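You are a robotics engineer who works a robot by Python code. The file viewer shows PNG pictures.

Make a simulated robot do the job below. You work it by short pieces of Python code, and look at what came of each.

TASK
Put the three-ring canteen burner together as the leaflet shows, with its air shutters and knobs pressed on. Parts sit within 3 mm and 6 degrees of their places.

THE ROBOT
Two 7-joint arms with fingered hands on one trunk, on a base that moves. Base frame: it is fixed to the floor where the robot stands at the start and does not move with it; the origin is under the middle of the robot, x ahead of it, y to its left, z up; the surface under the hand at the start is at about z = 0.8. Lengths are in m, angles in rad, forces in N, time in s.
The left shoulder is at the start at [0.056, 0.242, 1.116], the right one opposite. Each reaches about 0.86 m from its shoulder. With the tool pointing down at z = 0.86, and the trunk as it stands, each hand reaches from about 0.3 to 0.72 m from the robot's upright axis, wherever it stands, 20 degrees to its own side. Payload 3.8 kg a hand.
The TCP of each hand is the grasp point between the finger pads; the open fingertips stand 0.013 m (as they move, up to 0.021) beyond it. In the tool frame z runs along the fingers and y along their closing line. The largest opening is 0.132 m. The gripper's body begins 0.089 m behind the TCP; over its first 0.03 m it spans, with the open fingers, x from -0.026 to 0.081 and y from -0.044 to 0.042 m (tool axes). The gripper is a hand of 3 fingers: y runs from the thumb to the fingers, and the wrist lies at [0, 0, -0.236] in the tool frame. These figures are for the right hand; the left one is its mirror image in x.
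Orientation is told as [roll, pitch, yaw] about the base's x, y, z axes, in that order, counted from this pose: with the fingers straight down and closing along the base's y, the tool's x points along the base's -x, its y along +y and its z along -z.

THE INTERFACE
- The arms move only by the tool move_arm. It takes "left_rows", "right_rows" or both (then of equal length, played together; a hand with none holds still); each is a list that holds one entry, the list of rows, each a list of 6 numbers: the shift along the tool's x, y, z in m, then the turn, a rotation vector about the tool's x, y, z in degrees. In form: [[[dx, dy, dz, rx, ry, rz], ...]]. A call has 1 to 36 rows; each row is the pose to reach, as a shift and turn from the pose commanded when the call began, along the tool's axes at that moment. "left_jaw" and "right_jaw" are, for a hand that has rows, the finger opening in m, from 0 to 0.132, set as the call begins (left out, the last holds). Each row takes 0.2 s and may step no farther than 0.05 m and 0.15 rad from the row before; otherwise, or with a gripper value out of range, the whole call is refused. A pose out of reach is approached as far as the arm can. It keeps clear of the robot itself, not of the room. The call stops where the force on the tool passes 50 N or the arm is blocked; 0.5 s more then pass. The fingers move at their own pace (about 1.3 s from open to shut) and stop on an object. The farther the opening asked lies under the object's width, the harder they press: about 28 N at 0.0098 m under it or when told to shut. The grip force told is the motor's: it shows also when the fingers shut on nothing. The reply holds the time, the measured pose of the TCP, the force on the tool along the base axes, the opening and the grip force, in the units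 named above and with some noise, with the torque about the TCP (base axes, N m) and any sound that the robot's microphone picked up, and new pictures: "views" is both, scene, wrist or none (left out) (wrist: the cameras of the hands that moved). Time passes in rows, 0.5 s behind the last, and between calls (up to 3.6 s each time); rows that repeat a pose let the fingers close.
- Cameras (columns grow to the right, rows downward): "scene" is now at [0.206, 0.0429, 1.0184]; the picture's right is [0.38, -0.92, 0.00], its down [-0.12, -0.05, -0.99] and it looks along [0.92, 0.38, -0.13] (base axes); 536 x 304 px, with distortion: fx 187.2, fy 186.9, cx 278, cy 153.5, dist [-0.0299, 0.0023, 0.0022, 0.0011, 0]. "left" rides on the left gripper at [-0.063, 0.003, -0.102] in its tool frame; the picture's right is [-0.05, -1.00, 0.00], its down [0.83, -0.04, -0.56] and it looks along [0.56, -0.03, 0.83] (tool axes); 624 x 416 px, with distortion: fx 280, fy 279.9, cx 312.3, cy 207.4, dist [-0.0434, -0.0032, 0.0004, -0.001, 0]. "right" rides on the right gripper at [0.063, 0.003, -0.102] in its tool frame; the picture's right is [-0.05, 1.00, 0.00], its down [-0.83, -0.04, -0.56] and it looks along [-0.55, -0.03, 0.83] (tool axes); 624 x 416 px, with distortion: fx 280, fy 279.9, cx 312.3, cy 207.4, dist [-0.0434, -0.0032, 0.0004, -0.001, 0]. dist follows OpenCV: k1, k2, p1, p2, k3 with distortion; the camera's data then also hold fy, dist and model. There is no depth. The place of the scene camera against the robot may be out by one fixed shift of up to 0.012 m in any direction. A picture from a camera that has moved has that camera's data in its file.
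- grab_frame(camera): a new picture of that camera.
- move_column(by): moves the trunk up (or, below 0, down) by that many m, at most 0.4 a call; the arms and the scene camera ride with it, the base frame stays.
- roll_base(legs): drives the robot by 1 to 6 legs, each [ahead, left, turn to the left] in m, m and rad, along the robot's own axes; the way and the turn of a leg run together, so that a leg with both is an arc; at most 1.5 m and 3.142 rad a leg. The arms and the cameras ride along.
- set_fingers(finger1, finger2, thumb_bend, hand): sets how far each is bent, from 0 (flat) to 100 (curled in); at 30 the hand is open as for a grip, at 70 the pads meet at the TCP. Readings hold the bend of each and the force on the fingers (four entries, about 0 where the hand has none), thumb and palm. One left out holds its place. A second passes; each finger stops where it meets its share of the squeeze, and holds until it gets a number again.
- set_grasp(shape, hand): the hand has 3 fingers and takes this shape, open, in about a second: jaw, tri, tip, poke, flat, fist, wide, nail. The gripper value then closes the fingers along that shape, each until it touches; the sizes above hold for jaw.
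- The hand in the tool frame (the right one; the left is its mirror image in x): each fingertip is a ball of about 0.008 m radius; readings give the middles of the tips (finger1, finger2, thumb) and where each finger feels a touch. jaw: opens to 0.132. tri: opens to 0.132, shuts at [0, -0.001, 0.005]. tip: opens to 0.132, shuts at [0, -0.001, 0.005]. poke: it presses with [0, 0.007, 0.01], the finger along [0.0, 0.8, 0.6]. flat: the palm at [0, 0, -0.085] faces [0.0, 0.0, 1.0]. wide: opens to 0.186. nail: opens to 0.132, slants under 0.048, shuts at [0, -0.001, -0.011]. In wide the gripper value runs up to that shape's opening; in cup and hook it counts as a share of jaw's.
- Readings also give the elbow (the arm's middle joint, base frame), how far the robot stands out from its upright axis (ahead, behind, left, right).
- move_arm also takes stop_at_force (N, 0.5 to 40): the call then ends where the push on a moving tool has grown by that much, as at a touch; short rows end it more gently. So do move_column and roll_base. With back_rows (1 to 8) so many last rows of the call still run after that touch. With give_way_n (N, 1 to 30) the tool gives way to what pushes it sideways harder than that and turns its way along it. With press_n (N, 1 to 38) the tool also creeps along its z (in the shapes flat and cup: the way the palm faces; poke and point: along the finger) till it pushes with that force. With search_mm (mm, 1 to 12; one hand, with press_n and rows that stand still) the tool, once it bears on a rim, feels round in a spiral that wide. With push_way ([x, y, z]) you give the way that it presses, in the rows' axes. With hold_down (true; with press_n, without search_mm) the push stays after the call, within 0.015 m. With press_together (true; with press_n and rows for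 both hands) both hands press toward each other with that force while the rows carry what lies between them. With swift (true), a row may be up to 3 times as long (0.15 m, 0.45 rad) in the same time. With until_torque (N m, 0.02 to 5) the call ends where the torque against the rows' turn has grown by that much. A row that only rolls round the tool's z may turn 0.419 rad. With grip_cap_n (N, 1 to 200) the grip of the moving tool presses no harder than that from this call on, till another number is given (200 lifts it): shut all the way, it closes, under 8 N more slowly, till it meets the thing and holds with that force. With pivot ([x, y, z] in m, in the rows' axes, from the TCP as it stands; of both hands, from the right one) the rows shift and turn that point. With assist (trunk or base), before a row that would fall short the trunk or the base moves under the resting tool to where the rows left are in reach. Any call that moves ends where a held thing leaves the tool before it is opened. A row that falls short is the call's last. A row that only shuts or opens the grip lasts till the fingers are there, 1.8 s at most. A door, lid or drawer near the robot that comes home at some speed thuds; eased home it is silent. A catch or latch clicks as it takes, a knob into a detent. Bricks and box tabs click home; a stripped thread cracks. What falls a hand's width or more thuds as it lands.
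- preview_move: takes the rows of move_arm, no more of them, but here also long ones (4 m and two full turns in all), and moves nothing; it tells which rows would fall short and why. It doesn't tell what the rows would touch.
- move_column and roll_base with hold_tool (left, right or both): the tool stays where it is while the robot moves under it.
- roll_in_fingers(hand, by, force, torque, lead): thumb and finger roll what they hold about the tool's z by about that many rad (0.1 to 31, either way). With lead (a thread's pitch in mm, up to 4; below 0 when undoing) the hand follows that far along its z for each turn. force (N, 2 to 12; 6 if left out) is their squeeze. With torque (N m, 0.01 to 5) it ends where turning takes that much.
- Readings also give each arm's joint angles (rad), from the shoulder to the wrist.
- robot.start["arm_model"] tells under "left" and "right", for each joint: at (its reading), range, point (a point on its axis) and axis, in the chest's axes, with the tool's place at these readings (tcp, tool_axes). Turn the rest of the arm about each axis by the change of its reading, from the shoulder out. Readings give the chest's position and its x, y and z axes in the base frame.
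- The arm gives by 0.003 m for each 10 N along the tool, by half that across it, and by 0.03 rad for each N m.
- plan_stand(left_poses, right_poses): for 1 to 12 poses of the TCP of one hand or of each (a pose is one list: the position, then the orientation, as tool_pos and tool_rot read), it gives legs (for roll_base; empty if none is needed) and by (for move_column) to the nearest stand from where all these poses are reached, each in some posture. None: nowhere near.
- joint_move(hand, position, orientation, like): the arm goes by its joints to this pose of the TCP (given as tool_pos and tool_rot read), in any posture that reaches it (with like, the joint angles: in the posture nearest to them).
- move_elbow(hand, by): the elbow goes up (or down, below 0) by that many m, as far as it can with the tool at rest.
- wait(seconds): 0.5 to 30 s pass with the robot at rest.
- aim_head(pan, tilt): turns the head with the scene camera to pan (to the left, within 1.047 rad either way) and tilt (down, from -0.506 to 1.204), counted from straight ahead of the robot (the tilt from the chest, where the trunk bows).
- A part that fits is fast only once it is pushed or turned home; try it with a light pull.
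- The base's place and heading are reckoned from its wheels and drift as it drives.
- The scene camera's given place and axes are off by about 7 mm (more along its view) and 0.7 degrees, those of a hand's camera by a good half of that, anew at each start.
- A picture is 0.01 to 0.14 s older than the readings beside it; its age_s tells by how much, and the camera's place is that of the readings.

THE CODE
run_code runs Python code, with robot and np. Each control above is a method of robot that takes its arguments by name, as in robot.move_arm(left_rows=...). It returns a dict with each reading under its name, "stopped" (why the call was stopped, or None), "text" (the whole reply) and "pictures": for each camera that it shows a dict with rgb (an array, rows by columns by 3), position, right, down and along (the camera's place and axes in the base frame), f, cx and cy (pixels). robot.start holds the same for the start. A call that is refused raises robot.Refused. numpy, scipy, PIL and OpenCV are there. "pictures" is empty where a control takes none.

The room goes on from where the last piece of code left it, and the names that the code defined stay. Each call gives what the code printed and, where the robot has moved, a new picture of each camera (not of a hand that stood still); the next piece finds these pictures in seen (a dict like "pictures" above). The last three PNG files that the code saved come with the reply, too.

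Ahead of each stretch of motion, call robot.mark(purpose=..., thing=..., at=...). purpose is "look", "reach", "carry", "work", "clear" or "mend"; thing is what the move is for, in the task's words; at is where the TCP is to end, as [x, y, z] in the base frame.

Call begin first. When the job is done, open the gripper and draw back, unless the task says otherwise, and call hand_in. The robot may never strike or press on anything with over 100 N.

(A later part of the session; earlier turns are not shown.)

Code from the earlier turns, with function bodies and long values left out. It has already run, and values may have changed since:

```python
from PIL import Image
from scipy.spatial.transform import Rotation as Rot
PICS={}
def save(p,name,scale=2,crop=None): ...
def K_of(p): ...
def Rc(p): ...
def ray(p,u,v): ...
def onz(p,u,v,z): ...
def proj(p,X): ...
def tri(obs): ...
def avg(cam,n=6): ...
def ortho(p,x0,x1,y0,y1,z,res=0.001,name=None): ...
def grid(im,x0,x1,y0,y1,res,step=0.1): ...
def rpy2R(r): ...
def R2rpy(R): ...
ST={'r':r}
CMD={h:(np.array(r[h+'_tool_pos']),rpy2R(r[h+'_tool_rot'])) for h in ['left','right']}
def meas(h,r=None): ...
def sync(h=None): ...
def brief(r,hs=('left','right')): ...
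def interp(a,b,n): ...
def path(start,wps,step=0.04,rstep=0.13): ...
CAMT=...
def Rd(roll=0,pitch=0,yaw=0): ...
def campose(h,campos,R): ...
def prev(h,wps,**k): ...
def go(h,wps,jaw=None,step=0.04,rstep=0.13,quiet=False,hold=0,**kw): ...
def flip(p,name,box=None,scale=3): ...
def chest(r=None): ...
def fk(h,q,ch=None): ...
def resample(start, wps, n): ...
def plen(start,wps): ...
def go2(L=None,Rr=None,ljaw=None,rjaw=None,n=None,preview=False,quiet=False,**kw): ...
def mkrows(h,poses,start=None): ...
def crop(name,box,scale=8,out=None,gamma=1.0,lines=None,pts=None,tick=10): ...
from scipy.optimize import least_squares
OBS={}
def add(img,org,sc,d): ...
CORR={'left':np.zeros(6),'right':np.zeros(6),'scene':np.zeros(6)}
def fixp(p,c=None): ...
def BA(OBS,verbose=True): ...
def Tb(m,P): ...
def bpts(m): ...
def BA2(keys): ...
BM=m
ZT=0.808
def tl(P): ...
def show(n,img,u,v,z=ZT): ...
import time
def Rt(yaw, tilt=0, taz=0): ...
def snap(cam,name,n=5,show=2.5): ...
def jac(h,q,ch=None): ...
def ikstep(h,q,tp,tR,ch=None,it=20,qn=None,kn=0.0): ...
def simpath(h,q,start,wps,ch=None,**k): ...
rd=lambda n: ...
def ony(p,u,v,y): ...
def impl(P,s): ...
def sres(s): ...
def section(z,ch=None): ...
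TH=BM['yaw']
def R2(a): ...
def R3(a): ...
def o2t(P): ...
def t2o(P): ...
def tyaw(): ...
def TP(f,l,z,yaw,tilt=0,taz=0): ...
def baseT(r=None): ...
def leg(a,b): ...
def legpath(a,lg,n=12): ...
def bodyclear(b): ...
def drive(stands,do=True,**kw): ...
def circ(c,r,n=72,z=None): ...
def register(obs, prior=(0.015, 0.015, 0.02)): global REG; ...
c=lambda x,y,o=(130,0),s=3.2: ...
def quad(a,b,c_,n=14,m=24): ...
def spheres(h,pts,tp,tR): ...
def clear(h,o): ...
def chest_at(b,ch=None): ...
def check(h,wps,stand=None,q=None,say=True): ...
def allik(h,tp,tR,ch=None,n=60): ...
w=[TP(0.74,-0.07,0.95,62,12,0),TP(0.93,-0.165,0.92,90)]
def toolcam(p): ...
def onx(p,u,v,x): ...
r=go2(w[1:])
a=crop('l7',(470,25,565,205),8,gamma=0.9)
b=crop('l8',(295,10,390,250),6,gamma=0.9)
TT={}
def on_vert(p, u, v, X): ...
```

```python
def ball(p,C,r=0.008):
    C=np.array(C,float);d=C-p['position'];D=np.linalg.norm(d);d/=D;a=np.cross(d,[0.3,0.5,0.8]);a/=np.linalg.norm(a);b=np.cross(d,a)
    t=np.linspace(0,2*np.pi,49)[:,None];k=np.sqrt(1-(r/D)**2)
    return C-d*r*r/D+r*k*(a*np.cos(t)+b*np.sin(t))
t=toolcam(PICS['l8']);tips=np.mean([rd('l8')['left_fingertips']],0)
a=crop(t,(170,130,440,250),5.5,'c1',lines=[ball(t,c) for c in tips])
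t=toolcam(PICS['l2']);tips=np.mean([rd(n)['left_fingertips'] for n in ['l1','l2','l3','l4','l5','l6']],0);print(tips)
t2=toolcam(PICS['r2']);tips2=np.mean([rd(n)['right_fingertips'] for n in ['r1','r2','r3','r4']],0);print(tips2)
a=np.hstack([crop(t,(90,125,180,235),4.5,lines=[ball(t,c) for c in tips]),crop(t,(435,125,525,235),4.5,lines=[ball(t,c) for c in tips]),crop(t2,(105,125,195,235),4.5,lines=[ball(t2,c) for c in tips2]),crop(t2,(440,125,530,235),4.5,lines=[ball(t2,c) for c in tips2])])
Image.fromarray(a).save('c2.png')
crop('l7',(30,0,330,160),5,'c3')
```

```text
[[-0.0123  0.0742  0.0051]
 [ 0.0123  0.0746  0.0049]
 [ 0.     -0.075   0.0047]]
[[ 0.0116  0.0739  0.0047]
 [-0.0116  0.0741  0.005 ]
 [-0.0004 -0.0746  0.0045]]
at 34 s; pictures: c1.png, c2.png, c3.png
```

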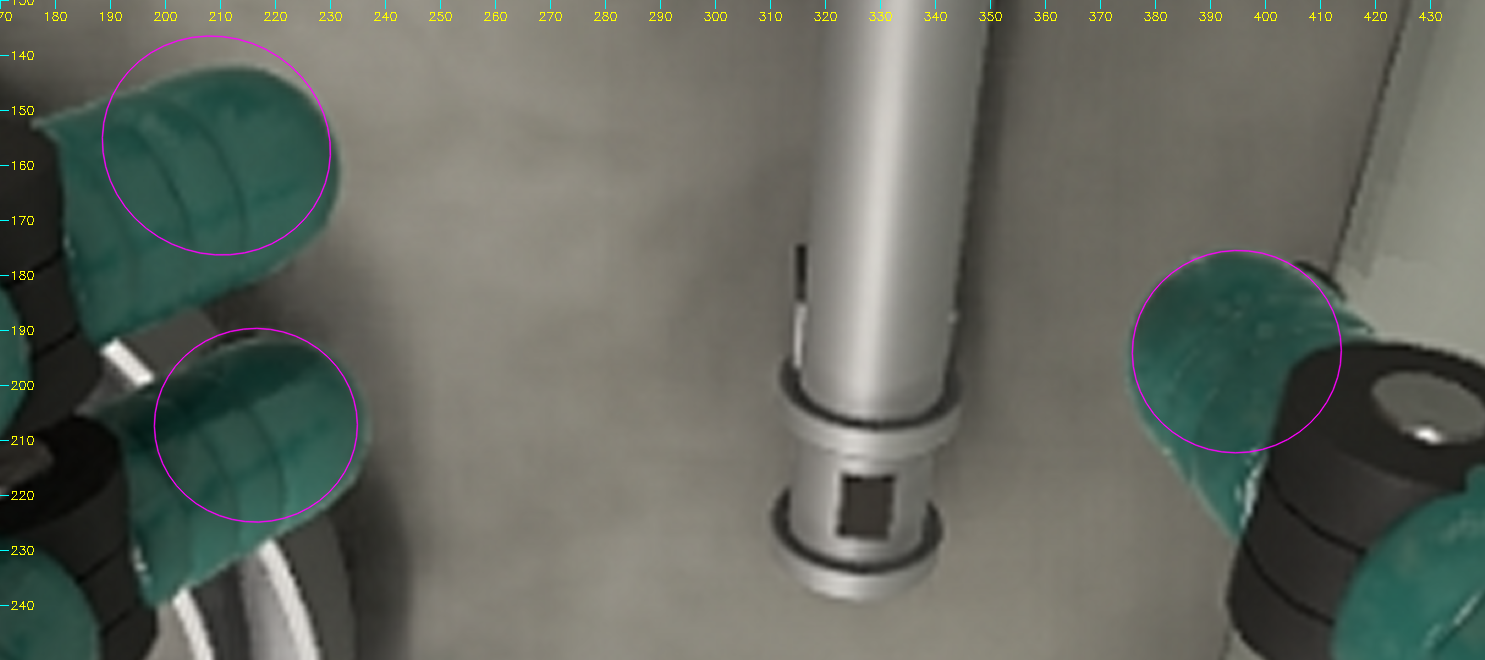

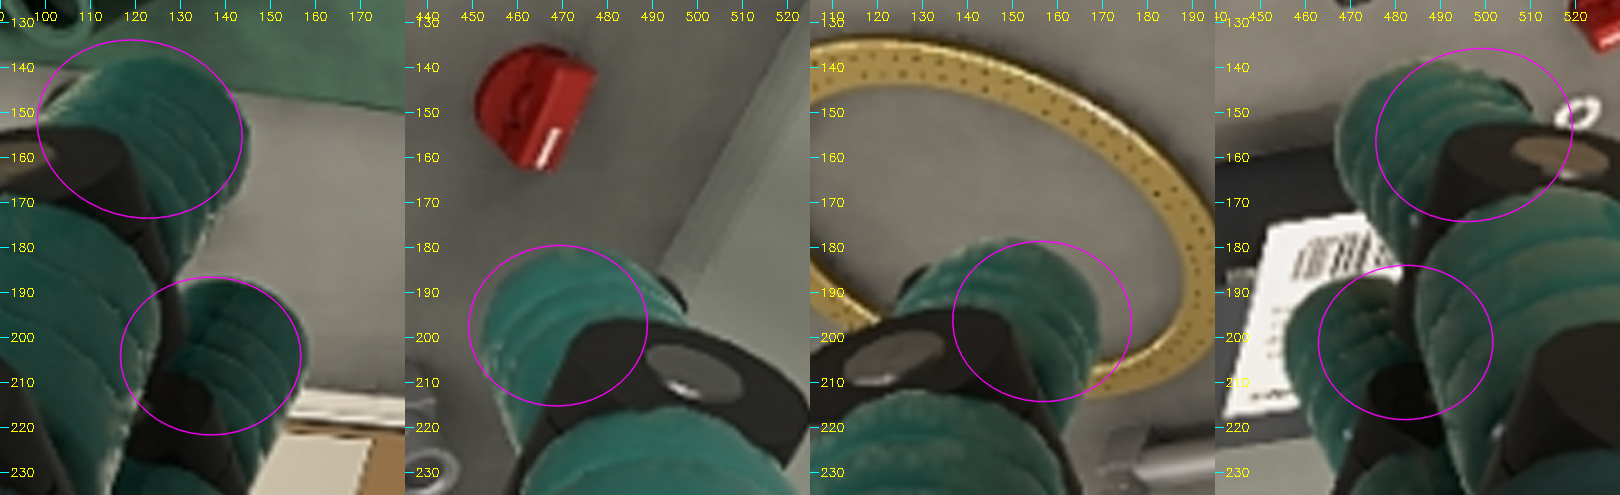

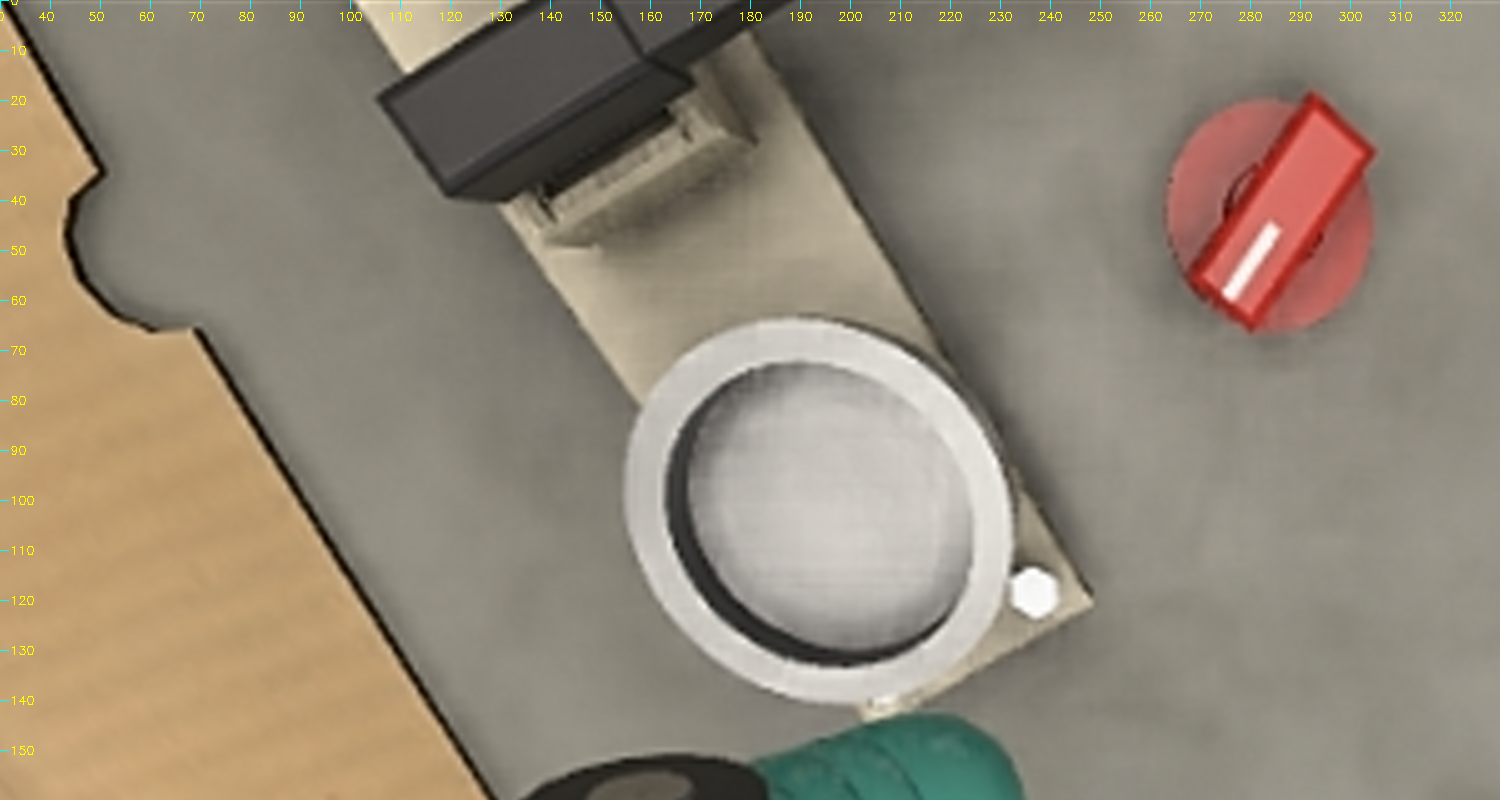

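```python
add('l7',(30,0),5,dict(k1=(1251,263),rk2=(1034,593),cup=(819,512),psL=(380,98),psR=(447,196),nL=(103,172),nR=(197,328),kA=(1313,95),kB=(1374,152),rkC=(1093,603)))
add('r2',(390,0),6,dict(nL=(645,88),nR=(550,90),psL=(578,432),psR=(527,438),kA=(280,788),kB=(243,808),rkC=(94,581)))
add('l7',(0,0),2.5,dict(lfF=(512,808),spig=(934,788)))
add('l6',(0,0),2,dict(m1=(498.5,354.5),m2=(597.5,303.5),lfF=(671.5,317.5),lfBL=(538.5,401.5),spig=(970.5,286.5),m3=(380.5,332.5)))
add('l5',(130,0),3.2,dict(m1=(487,444),m2=(715,323),m3=(264,390),lfF=(857,355),lfBL=(549,545),spig=(1456,289)))
add('r0',(0,0),2.5,dict(m1=(583.3,301.3),m2=(616.3,481.3),m3=(716.3,189.3),lfBL=(435.3,265.3),lfF=(560.3,534.3)))
add('l8',(0,0),2.5,dict(MT=(729.3,1016.3)))
add('r4',(324,0),5,dict(MT=(1230,648)))
OBS['LT'].update(OBS.pop('t_s'))
STAND={'l5':1,'r4':1,'l6':2,'l7':2,'l8':2}
TIPC={'left':[((-0.012,0.074,0.005),'r',145.2),((-0.012,0.074,0.005),'t',137.8),((0.012,0.074,0.005),'r',158.2),((0.012,0.074,0.005),'t',187),((0,-0.075,0.004),'l',452),((0,-0.075,0.004),'t',180.3)],
      'right':[((0.012,0.074,0.005),'l',466.5),((0.012,0.074,0.005),'t',138.3),((-0.012,0.074,0.005),'l',455.5),((-0.012,0.074,0.005),'t',187),((0,-0.075,0.004),'r',169.5),((0,-0.075,0.004),'t',178)]}
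def moved(q,s):
    q=dict(q);Rz=R3(s[2]);q['position']=Rz@q['position']+[s[0],s[1],0]
    for k in ['right','down','along']:q[k]=Rz@q[k]
    return q
ONTABLE={'m1':0.002,'m2':0.002,'m3':0.002,'nL':0.002,'nR':0.002,'wash':0.001}
def BA3(keys,verbose=True):
    bp=bpts(BM);names=[k for k in OBS if len(OBS[k])>=2 and k not in bp];ns=max(STAND.values())
    X0=np.array([tri([(PICS[i],*uv) for i,uv in OBS[k].items()])[0] for k in names]);nk=len(keys)
    ims=sorted({i for k in OBS for i in OBS[k]});o1=14+3*ns;o2=o1+6*len(ims)
    def res(x,det=False):
        c={'left':x[:6],'right':x[6:12]};m=dict(BM);m.update(zip(keys,x[o2:o2+nk]));S=np.r_[np.zeros(3),x[14:o1]].reshape(-1,3);N=x[o1:o2].reshape(-1,6)
        X=dict(zip(names,x[o2+nk:].reshape(-1,3)));X.update({k:Tb(m,v) for k,v in bpts(m).items() if k in OBS})
        out=[];D={}
        for j,i in enumerate(ims):
            q=moved(fixp(PICS[i],c[PICS[i]['cam']]+N[j]),S[STAND.get(i,0)]);ks=[k for k in X if i in OBS[k]]
            if not ks: continue
            e=proj(q,[X[k] for k in ks])-np.array([OBS[k][i] for k in ks]);out.append(e.ravel()/0.35)
            for k,ee in zip(ks,e):D.setdefault(k,{})[i]=ee.round(1).tolist()
        for h in c:
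            out+= [c[h][:3]/0.003,c[h][3:]/0.006]
            t=dict(PICS[h[0]+'1']);t.pop('raw',None);t['position']=CAMT[h][0];t['right'],t['down'],t['along']=CAMT[h][1].T;t=fixp(t,c[h]);e=[]
            for C,s,val in TIPC[h]:
                uv=proj(t,ball(t,C,x[12]));e.append({'r':uv[:,0].max(),'l':uv[:,0].min(),'t':uv[:,1].min()}[s]-val)
            out.append(np.array(e)/1.0);D['tips'+h]=np.round(e,1)
        out+=[(N/np.array([.0002]*3+[.0007]*3)).ravel(),(S[1:]/0.02).ravel(),[(x[12]-0.0075)/0.0005],[(X[k][2]-x[13]-v)/0.001 for k,v in ONTABLE.items()]]
        return (D,X,m,S,N) if det else np.concatenate(out)
    s=least_squares(res,np.r_[CORR['left'],CORR['right'],0.0075,0.806,np.zeros(o2-14),[BM[k] for k in keys],X0.ravel()],loss='soft_l1',x_scale=0.001,max_nfev=25)
    D,X,m,S,N=res(s.x,True);sd=np.sqrt(np.diag(np.linalg.inv(s.jac.T@s.jac)))
    for k in D:
        if verbose and (k not in bp or np.abs(list(D[k].values())).max()>0.7): print(k,(X[k]@R3(TH)).round(4) if k in X else '',D[k])
    print('left',s.x[:6].round(4),sd[:6].round(4));print('right',s.x[6:12].round(4),sd[6:12].round(4));print('rtip,ztable',s.x[12:14].round(4),sd[12:14].round(4),'stands',S.round(4))
    print({k:float(round(m[k],4)) for k in keys})
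    return s.x,X,m,S
t0=time.time();x,X,m,S=BA3(list(BM));print(time.time()-t0)
```

```text
P2 [0.6291 0.3518 0.864 ] {'l1': [-0.1, 0.3], 'l2': [0.9, -0.2], 'r0': [-0.2, 0.6]}
F1br [0.56   0.3787 0.8232] {'l1': [0.1, -0.1], 'l2': [-0.1, -0.9]}
FLa [0.4778 0.4645 0.897 ] {'l1': [-0.7, -1.7]}
BRa [0.6683 0.2735 0.897 ] {'l1': [0.0, -1.1], 'l2': [-0.6, -0.0]}
BRc [0.6723 0.2377 0.897 ] {'l1': [-0.4, -1.0], 'l2': [-0.0, 0.2]}
BRd [0.6524 0.2576 0.897 ] {'l2': [-0.9, -0.0]}
lfF [ 0.5524 -0.2385  0.8039] {'l5': [0.1, 0.2], 'l6': [0.7, -0.1], 'l7': [-0.1, 0.1], 'r0': [0.8, -0.4]}
spig [ 0.7375 -0.3648  0.8066] {'l5': [0.1, 0.4], 'l6': [-0.4, -0.5], 'l7': [0.2, -0.0]}
m1 [ 0.4012 -0.1641  0.8031] {'l5': [0.0, -0.2], 'l6': [-0.9, 0.1], 'r0': [-0.4, 0.2]}
m2 [ 0.5211 -0.1851  0.8028] {'l5': [-0.0, 0.0], 'l6': [0.4, 0.5], 'r0': [0.9, -0.1]}
lfBL [ 0.3618 -0.2378  0.8047] {'l5': [0.0, 0.3], 'l6': [-0.2, -1.2], 'r0': [-0.1, 0.1]}
m3 [ 0.3599 -0.0718  0.8036] {'l5': [-0.2, -0.2], 'l6': [0.1, 0.1], 'r0': [-0.1, 0.0]}
k1 [ 0.7759 -0.0252  0.8221] {'l7': [-0.1, -0.0], 'r0': [-0.0, 0.0], 'r1': [-0.1, 0.3], 'r2': [0.0, -0.2]}
LT [ 0.9579 -0.1111  0.849 ] {'l7': [-0.1, -0.3], 'l8': [-0.1, 0.2], 'r0': [0.3, 0.1], 'r2': [0.1, 0.1]}
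cup [ 0.7066 -0.0249  0.8427] {'l7': [0.1, 0.2], 'r0': [0.6, -0.6], 'r1': [-0.0, 0.0], 'r2': [0.2, 0.2]}
rk2 [ 0.7216 -0.0521  0.8115] {'l7': [0.2, -0.0], 'r1': [0.5, -0.0], 'r2': [-0.1, -0.2]}
t_bn [ 0.9463 -0.0997  0.8268] {'l7': [0.0, -0.1], 'l8': [-0.0, 0.0]}
t_bf [ 0.9697 -0.0998  0.8269] {'l7': [0.0, -0.1], 'l8': [-0.0, 0.1]}
t_fn [ 0.9461 -0.1231  0.8269] {'l7': [-0.0, -0.3], 'l8': [-0.1, 0.1]}
t_w [ 0.9577 -0.245   0.8312] {'l7': [0.1, 0.4], 'l8': [0.1, -0.2]}
t_ft [ 0.9455 -0.2156  0.8207] {'l7': [0.0, 0.4], 'l8': [0.1, -0.2]}
psL [0.6923 0.0369 0.8482] {'l7': [0.0, 0.0], 'r2': [0.1, -0.0]}
psR [0.6918 0.0256 0.8475] {'l7': [-0.1, -0.0], 'r2': [-0.2, 0.0]}
nL [0.6395 0.0598 0.8034] {'l7': [-0.1, -0.1], 'r2': [-0.3, 0.0]}
nR [0.6359 0.0382 0.8036] {'l7': [-0.1, -0.1], 'r2': [-0.6, 0.0]}
kA [ 0.7942 -0.0103  0.8225] {'l7': [0.0, 0.0], 'r2': [0.0, -0.0]}
kB [ 0.7988 -0.0203  0.8226] {'l7': [-0.1, -0.0], 'r2': [-0.2, 0.1]}
rkC [ 0.7287 -0.0586  0.8084] {'l7': [0.2, 0.1], 'r2': [0.3, -0.2]}
MT [ 0.9303 -0.5744  0.8491] {'l8': [0.1, -0.0], 'r1': [-0.5, -0.3], 'r2': [-0.0, 0.0], 'r4': [0.2, 0.0]}
rk1 [ 0.6928 -0.0513  0.8098] {'r0': [0.0, -0.2], 'r1': [0.1, -0.0], 'r2': [-0.1, 0.1]}
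wash [0.8885 0.1624 0.8029] {'r0': [0.0, -0.2], 'r1': [-0.1, 0.1], 'r2': [0.1, 0.0]}
k2 [0.8324 0.151  0.8222] {'r0': [-0.0, -0.1], 'r1': [0.0, 0.1], 'r2': [-0.0, 0.0]}
hole [ 0.7355 -0.3674  0.8249] {'r0': [0.2, 0.4], 'r1': [-0.1, -0.7], 'r2': [-0.0, 0.1]}
lab1 [0.8489 0.004  0.875 ] {'r0': [-0.1, -0.1], 'r1': [0.0, -0.1], 'r2': [0.1, 0.3]}
lab2 [0.8481 0.08   0.8766] {'r0': [-0.1, -0.2], 'r1': [0.1, 0.2]}
ps1 [0.7742 0.031  0.8507] {'r0': [0.0, 0.1], 'r1': [-0.1, 0.0], 'r2': [0.0, -0.1]}
tipsleft  [-0.6 -2.6  0.1 -0.6 -0.1  0.1]
tipsright  [ 1.5 -1.9  0.  -0.6 -2.2  2.1]
left [ 0.0029  0.0005  0.0025 -0.0038  0.0035 -0.003 ] [0.0003 0.0006 0.0008 0.0011 0.0014 0.0012]
right [-0.0006  0.0031  0.0011  0.0012  0.0059  0.0025] [0.0006 0.0007 0.001  0.0018 0.0018 0.0013]
rtip,ztable [0.0077 0.8014] [0.0004 0.0013] stands [[ 0.      0.      0.    ]
 [ 0.0011 -0.0014 -0.0033]
 [ 0.0023  0.0015 -0.0065]]
{'x': 0.5079, 'y': 0.4427, 'z': 0.8162, 'yaw': 0.1675, 'a0': -0.2036, 'a1': 0.1235, 'w': 0.1238, 'sa': -0.186, 'sp': 0.0439, 'hs': 0.0756, 'Rp': 0.1349, 'Lp': 0.0282, 'Wp': 0.0225, 'hp': 0.0809, 'hr': 0.0478, 'P1a': 0.011, 'P1b': 0.0937, 'P2a': 0.0541, 'P2b': 0.0008, 'P3a': 0.0836, 'P3b': -0.0433, 'P4a': -0.0184, 'P4b': -0.0506, 'fo': 0.0163, 'hf': 0.007, 'F1a': -0.0314, 'F3a': -0.0834}
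30.69684386253357
at 34 s; pictures: none, as the robot has not moved
```

```python
BM=m;CORR['left']=x[:6].copy();CORR['right']=x[6:12].copy();ZT=0.801;REG=S[2].copy();PT=X
for k in PICS:
    if PICS[k].get('cam') in('left','right'): PICS[k]=fixp(PICS[k])
LM={k:v@R3(TH) for k,v in X.items()}
for n,uvs in [('l8',[(1150,0),(1060,358),(860,1040)]),('l7',[(1394,0),(1400,350),(1392,650)])]:
    for uv in uvs: print(n,o2t(onz(PICS[n],uv[0]/2.5,uv[1]/2.5,ZT)).round(4))
print('front edge',[(onz(PICS[n],u,v,ZT)@R3(TH)).round(4) for n,u,v in [('l0',0,116.8),('l0',328,68.8),('r0',0,137.2)]])
print('left edge',[(onz(PICS[n],u,v,ZT)@R3(TH)).round(4) for n,u,v in [('l2',582,4),('l2',494,176),('l2',414,320)]])
print(o2t(meas('left')[0]),baseT())
a=crop('l8',(330,0,624,416),3,gamma=1.3);b=crop('l2',(380,0,624,416),3,gamma=1.0);Image.fromarray(np.hstack([a,b])).save('c1.png')
```

```text
l8 [ 1.034  -0.0835  0.801 ]
l8 [ 1.0348 -0.1825  0.801 ]
l8 [ 1.0326 -0.749   0.801 ]
l7 [ 1.0316 -0.0938  0.801 ]
l7 [ 1.0311 -0.2442  0.801 ]
l7 [ 1.0327 -0.4627  0.801 ]
front edge [array([0.3375, 0.7777, 0.801 ]), array([0.3358, 0.2617, 0.801 ]), array([ 0.3342, -0.5405,  0.801 ])]
left edge [array([0.4619, 0.8101, 0.801 ]), array([0.6787, 0.8118, 0.801 ]), array([1.031 , 0.8187, 0.801 ])]
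[ 0.9377796  -0.16336205  0.9212    ] [  0.20405477  -0.26195703 -45.73530869]
at 34 s; pictures: c1.png
```

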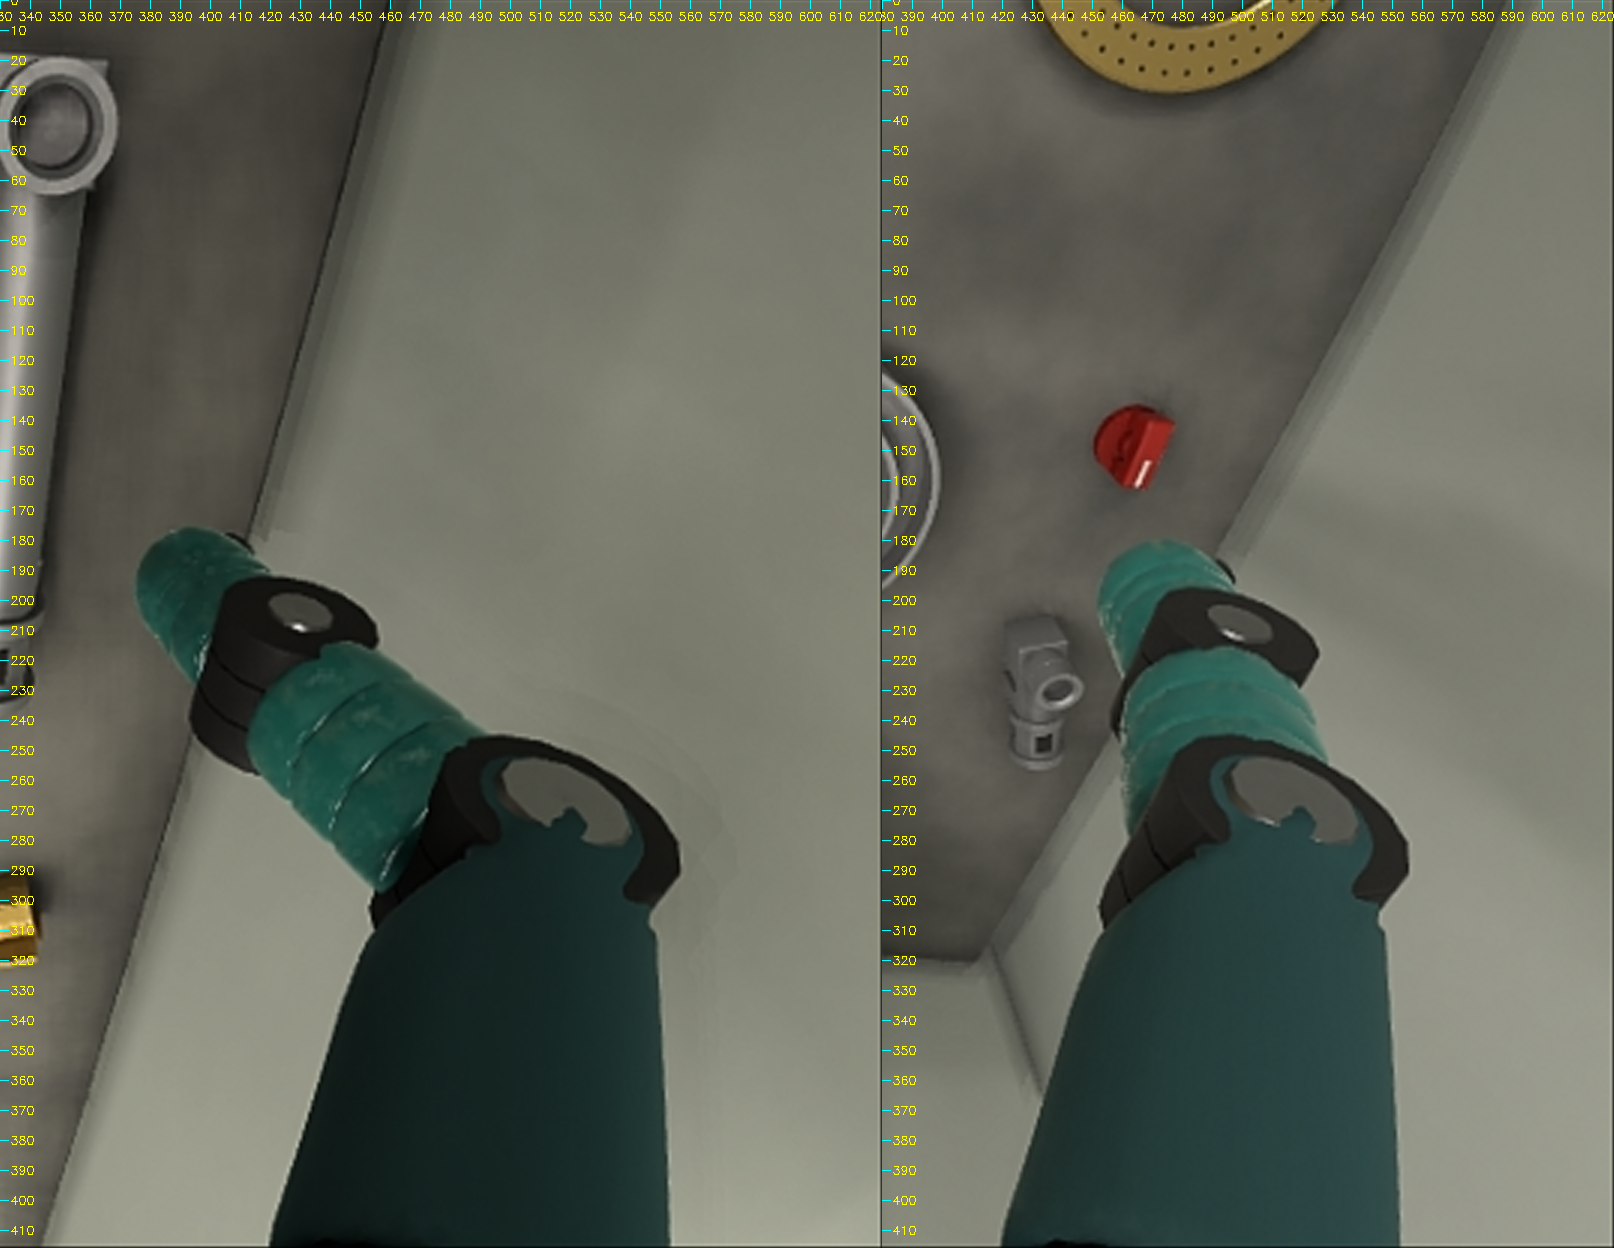

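```python
WALL_F=1.035
def at(P,R,off=(0,-0.001,0.005)): return (np.array(P)-R@np.array(off),R)
Rg=TP(0,0,0,90,10,0)[1]
G=at(t2o([0.9578,-0.169,0.8192]),Rg)
w=[(G[0]-Rg@[0,0,0.045],Rg,),(G[0],Rg)]
check('left',w)
robot.mark(purpose="reach",thing="long tube",at=G[0].tolist())
r=go('left',[(w[0][0],Rg,0.03),(G[0],Rg,0.015)],jaw=0.05)
pl=snap('left','l9',show=2.5);print(r['left_fingertips'],r['left_finger forces'],meas('left')[0]-G[0])
```

```text
left err max 0.0000/0.000 end 0.0000 q [ 0.55  1.17 -0.3   1.2  -2.06  1.42  0.74] elbowT [0.674 0.008 1.073] {'backwall': (0.044, 'hand'), 'labelbox': (0.075, 'cam')}
t 35.6 stopped: None | base [0.2443, -0.2239, -0.623] chest [0.2326, -0.2114, 1.1822]
left pos [0.97, -0.0001, 0.8259] rot [-1.030e+01 -1.000e-01  1.001e+02] F [0.4, -0.2, 0.7] M [0.0, -0.01, 0.01] w 0.0505 g 0.1 q [0.548, 1.155, -0.286, 1.194, -2.073, 1.426, 0.73] elb [0.6591, 0.1242, 1.0734]
  >> left joints allow a turn about the tool's z of: [3.665, -2.618]
[[-0.0116, 0.0327, 0.0047], [0.0117, 0.0334, 0.0057], [0.0004, -0.0342, 0.0034]] [0.0, 0.0, 0.1, 0.1, 0.0, 0.0] [0.00152796 0.00118439 0.00194961]
at 36 s; pictures: scene, left, l9.png
```

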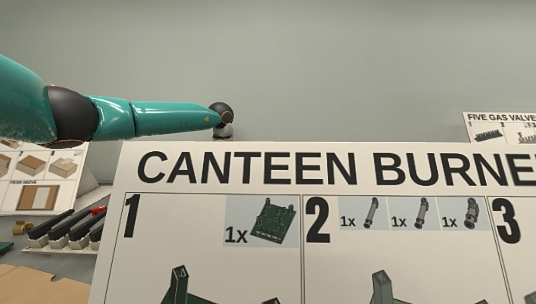

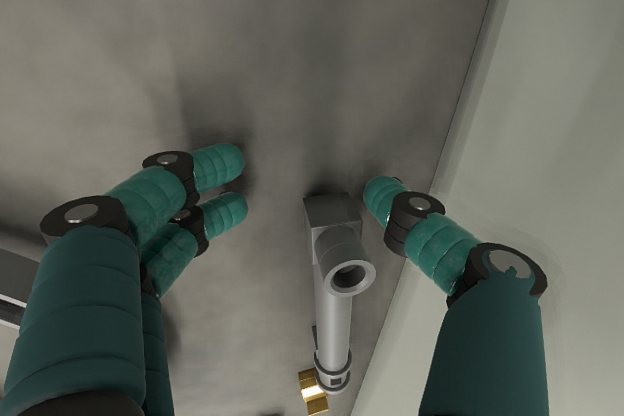

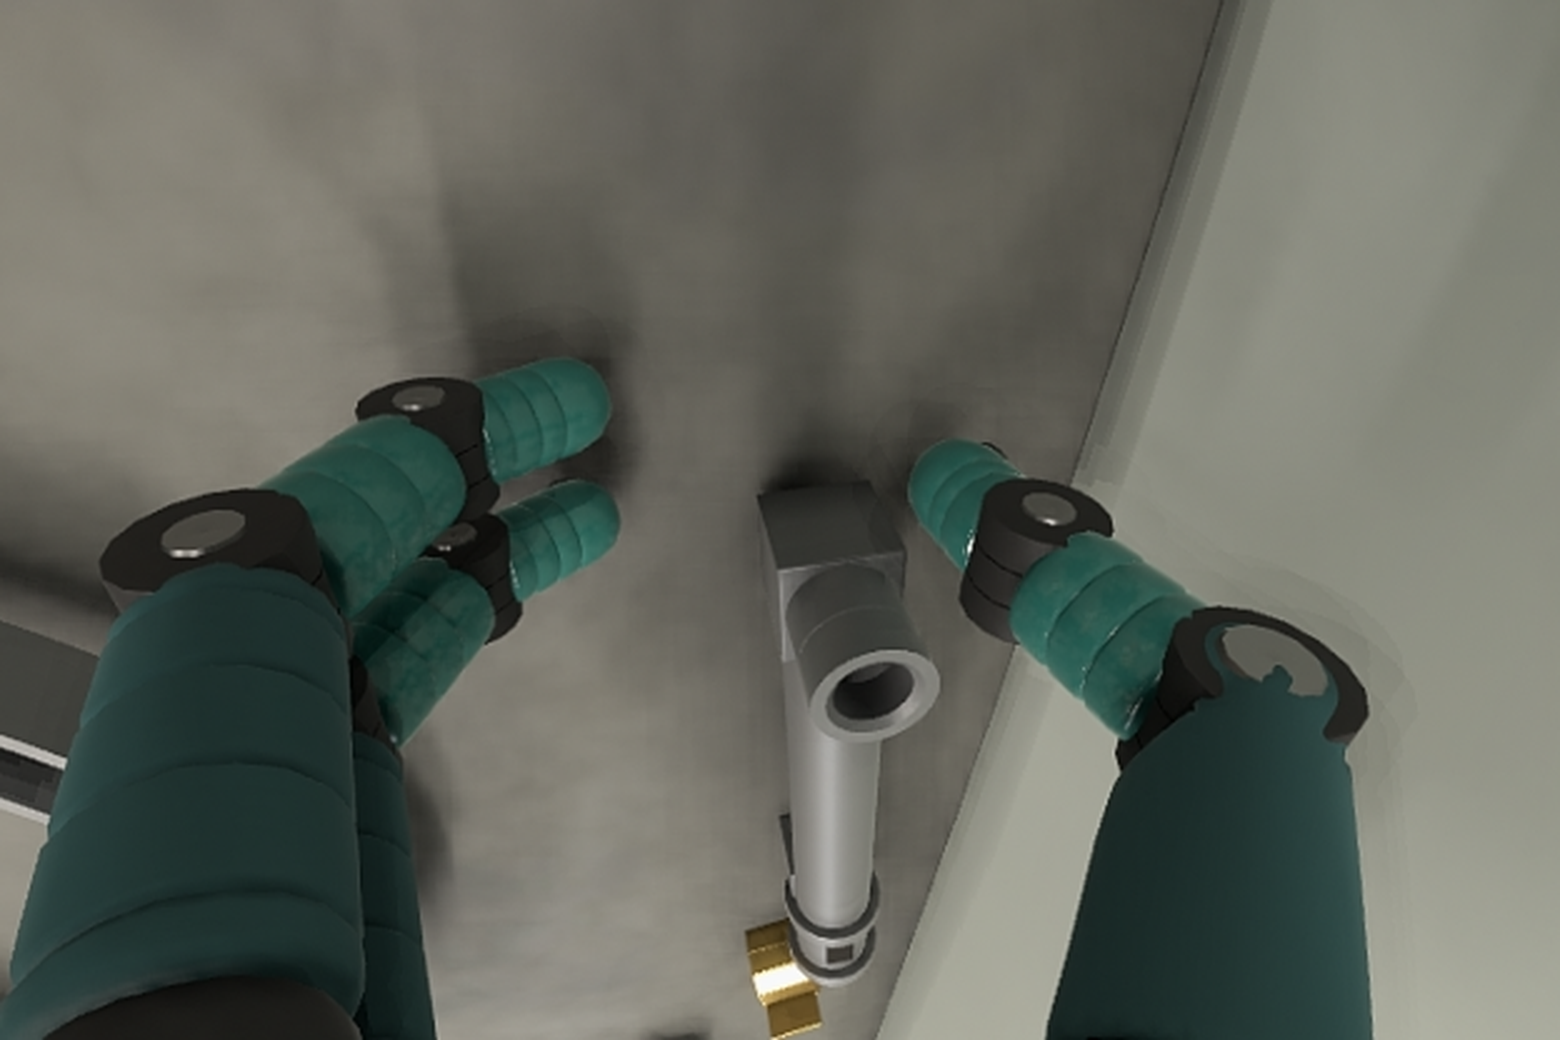

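```python
print(r['text'][-600:])
p=snap('left','l9b',show=0)
print('picture change since l9',np.abs(p['rgb'].astype(int)-PICS['l9']['rgb']).mean())
crop('l9b',(280,180,400,416),6,'c1',gamma=0.8)
```

```text
0, 0.0, 0.1, 0.0, 0.0, 0.0]
right_fingertips: [[0.0116, 0.0739, 0.0047], [-0.0116, 0.0741, 0.005], [-0.0004, -0.0746, 0.0045]]
right_joint angles: [1.833, 0.517, -0.791, 0.951, 1.216, -1.908, -0.833]
right_elbow: [0.3761, -0.626, 1.2733]
left joints allow a turn about the tool's z of: [3.665, -2.618]
trunk travel left (down, up): [-0.48, 0.001]
robot x, y, heading: [0.2443, -0.2239, -0.623]
stands out: [0.622, 0.28, 0.651, 0.332]
chest position: [0.2326, -0.2114, 1.1822]
chest axes: [[0.8082, -0.5748, -0.1284], [0.5796, 0.8149, 0.0001], [0.1045, -0.0745, 0.9917]]
head pan, tilt: [0.799, 0.251]
picture change since l9 5.490613186226167
at 36 s; pictures: c1.png
```

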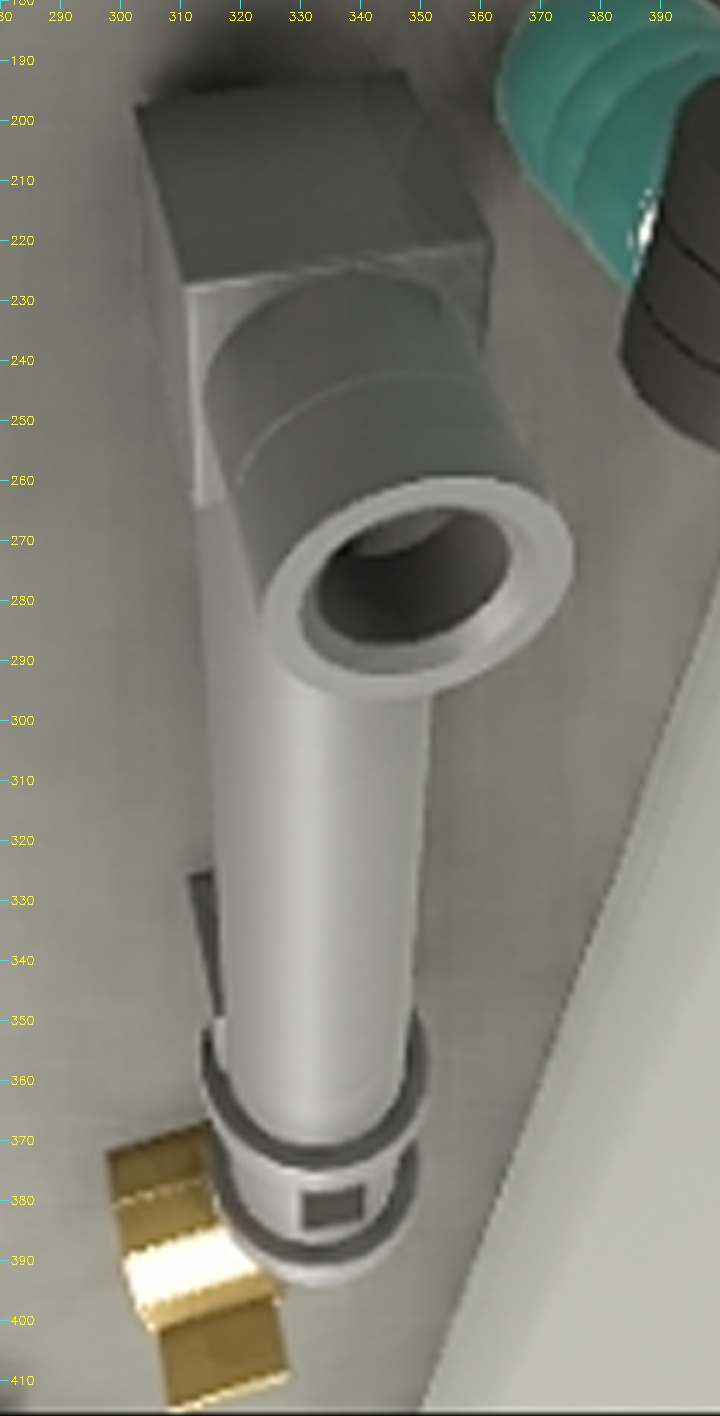

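```python
p=PICS['l9b'];c=lambda x,y:(280+x/6,180+y/6)
for n,uv,z in [('socket',c(417,588),0.849),('bn',c(184,287),0.8268),('bf',c(491,243),0.8268),('fn',c(195,507),0.8268),('bn0',c(135,104),0.8014),('bf0',c(402,70),0.8014),('win',c(332,1208),0.8310)]:
    print(n,o2t(onz(p,*uv,z)).round(4))
print(o2t(meas('left')[0]),o2t(p['position']))
```

```text
socket [ 0.9722 -0.1944  0.849 ]
bn [ 0.9595 -0.1849  0.8268]
bf [ 0.9829 -0.1826  0.8268]
fn [ 0.9617 -0.2078  0.8268]
bn0 [ 0.9597 -0.1848  0.8014]
bf0 [ 0.9833 -0.1826  0.8014]
win [ 0.9855 -0.3297  0.831 ]
[ 0.95765799 -0.16810013  0.8259    ] [ 0.93861397 -0.10849616  0.92207338]
at 36 s; pictures: none, as the robot has not moved
```

```python
d=np.array([0.103,-0.9947,0]);gp=np.array([0.9715,-0.195,0.8195])+0.068*d
Rg=TP(0,0,0,95.9,16,5.9)[1];G=at(t2o(gp),Rg)
cur=CMD['left'];up=(cur[0]+[0,0,0.05],cur[1]);pre=(G[0]+[0,0,0.05],Rg)
check('left',[up,pre,G])
robot.mark(purpose="mend",thing="long tube",at=pre[0].tolist())
r=go('left',[(*up,0.025),(*pre,0.03)],jaw=0.042)
pl=snap('left','l10',show=0);print(r['left_fingertips'],meas('left')[0]-pre[0])
s0=np.array([0.9715,-0.195,0.849])
crop('l10',(130,0,600,416),3,'c1',lines=[t2o(circ(s0,0.0114)),t2o(np.array([s0-[0,0,0.018]+d*t for t in (0.02,0.134)]))],tick=20)
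```

```text
left err max 0.0000/0.000 end 0.0000 q [ 0.78  0.99 -0.42  1.08 -2.28  1.42  0.94] elbowT [ 0.689 -0.07   1.06 ] {'labelbox': (0.082, 'cam'), 'backwall': (0.031, 'hand'), 'leaflet': (0.1, 'upper')}
t 37.4 stopped: None | base [0.2443, -0.2238, -0.623] chest [0.2326, -0.211, 1.1822]
left pos [1.0026, -0.0927, 0.8756] rot [-16.3   0.3 105.9] F [-0.4, 0.2, 0.4] M [0.01, -0.01, 0.01] w 0.0414 g 0.0 q [0.817, 1.056, -0.412, 1.164, -2.231, 1.513, 0.958] elb [0.6934, 0.0568, 1.083]
  >> left joints allow a turn about the tool's z of: [4.014, -2.269]
[[-0.0124, 0.028, 0.0048], [0.0117, 0.0281, 0.005], [0.0004, -0.03, 0.0028]] [-0.00215894 -0.00250002  0.00156933]
at 37 s; pictures: scene, left, c1.png
```

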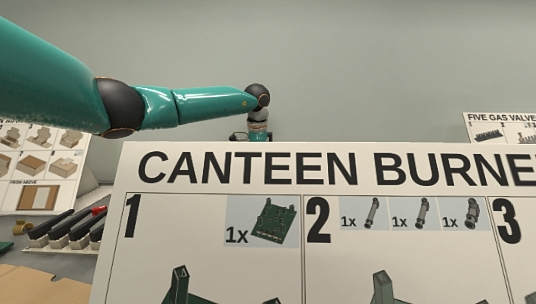

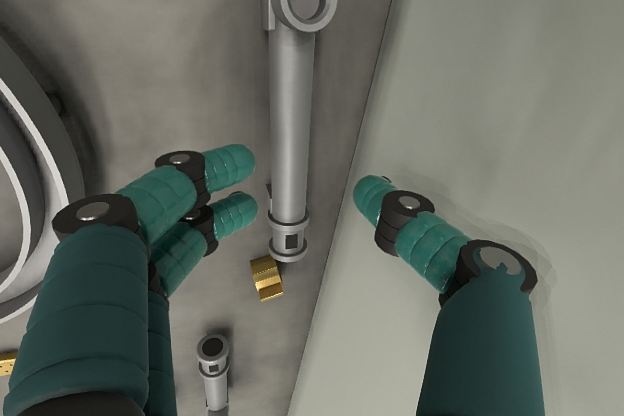

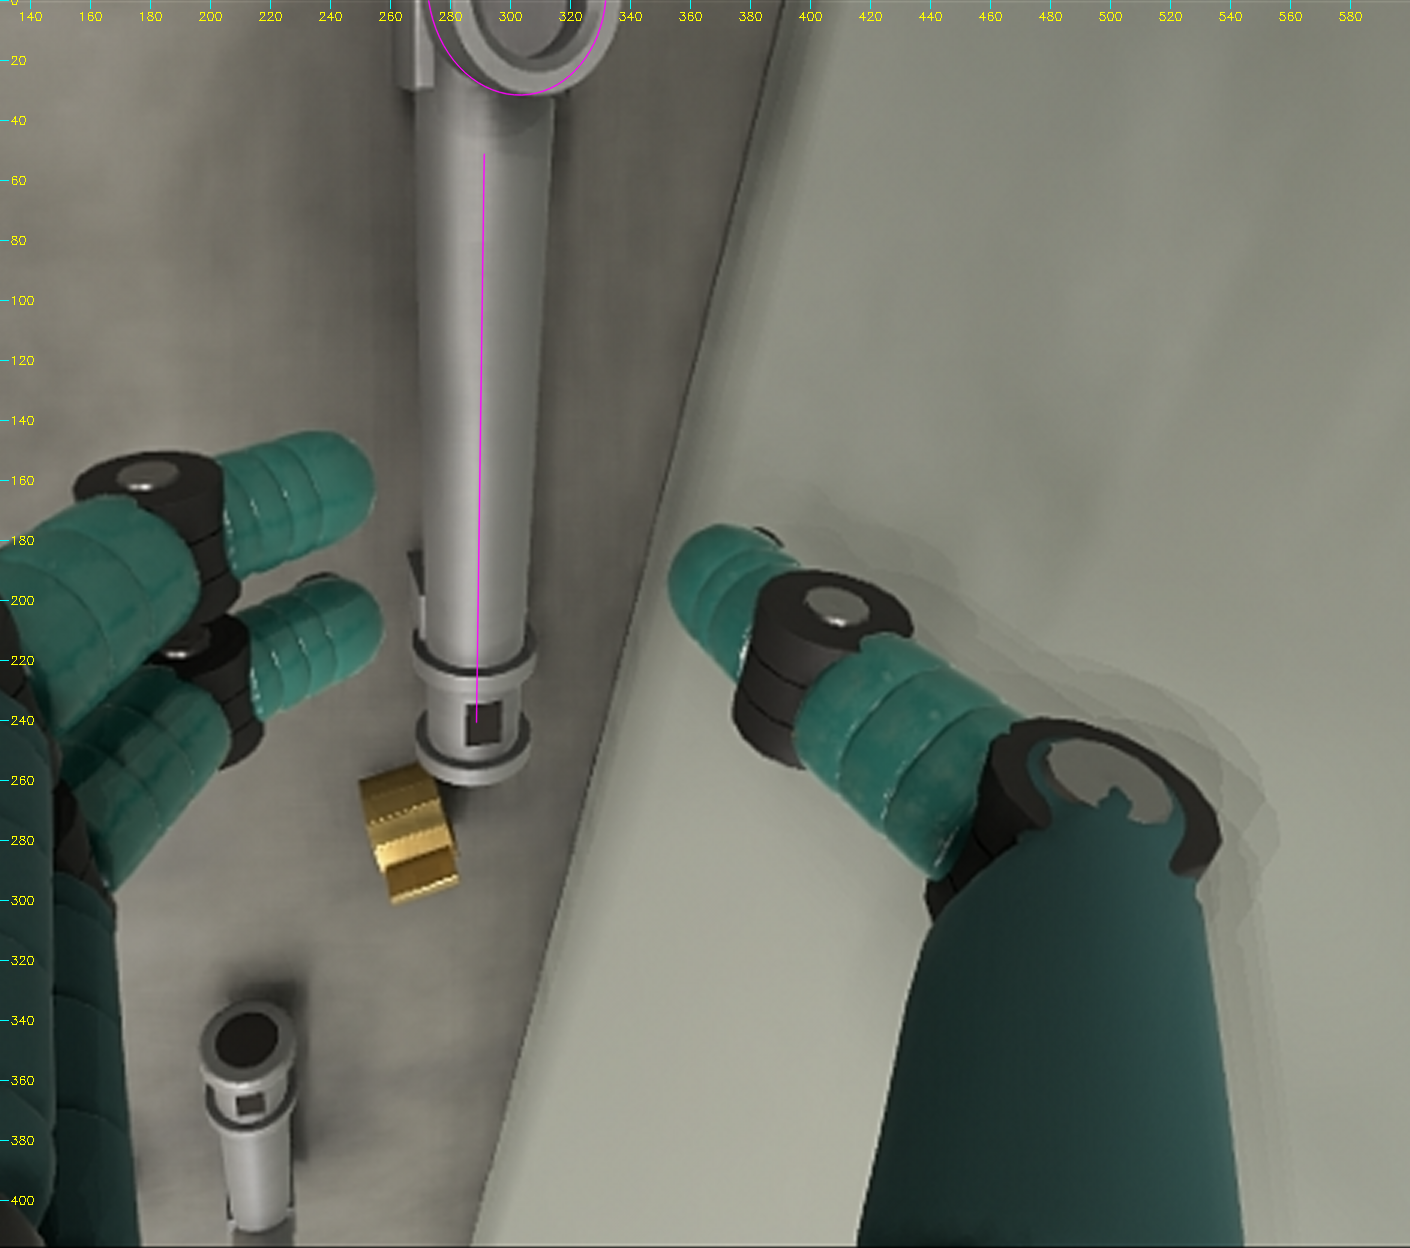

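```python
def toolof(p):
    h=p['cam'];raw=p['raw'];Rm=Rc(raw);u,_,vt=np.linalg.svd(Rm@CAMT[h][1].T);R=u@vt
    return raw['position']-R@CAMT[h][0],R
print('settled error',toolof(PICS['l10'])[0]-pre[0],np.degrees(Rot.from_matrix(toolof(PICS['l10'])[1]@Rg.T).as_rotvec()))
print('l9 settled',toolof(PICS['l9'])[0],rd('l9')['left_tool_pos'])
gp2=gp+[0.0015,0,-0.0003];G=at(t2o(gp2),Rg)
robot.mark(purpose="reach",thing="long tube",at=G[0].tolist())
r=go('left',[(G[0],Rg,0.017)],stop_at_force=6)
pl=snap('left','l11',show=2);print(meas('left')[0]-G[0],toolof(pl)[0]-G[0])
```

```text
settled error [-0.00173915 -0.00167939  0.00200449] [-0.13663786 -0.16267542 -0.05471215]
l9 settled [ 0.96840486 -0.00171454  0.82320818] [0.97, -0.0001, 0.8259]
t 39.8 stopped: None | base [0.2443, -0.2239, -0.623] chest [0.2312, -0.2107, 1.1831]
left pos [1.0057, -0.0921, 0.8225] rot [-16.2   0.2 105.8] F [0.2, -0.2, -0.5] M [0.01, 0.02, 0.02] w 0.0414 g 0.1 q [0.78, 0.979, -0.421, 1.066, -2.286, 1.41, 0.929] elb [0.6873, 0.0457, 1.0632]
  >> left joints allow a turn about the tool's z of: [4.014, -2.269]
[-0.00053597 -0.00216153 -0.00123067] [-1.31930426e-03 -2.27855731e-03 -2.31094895e-05]
at 40 s; pictures: scene, left, l11.png
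```

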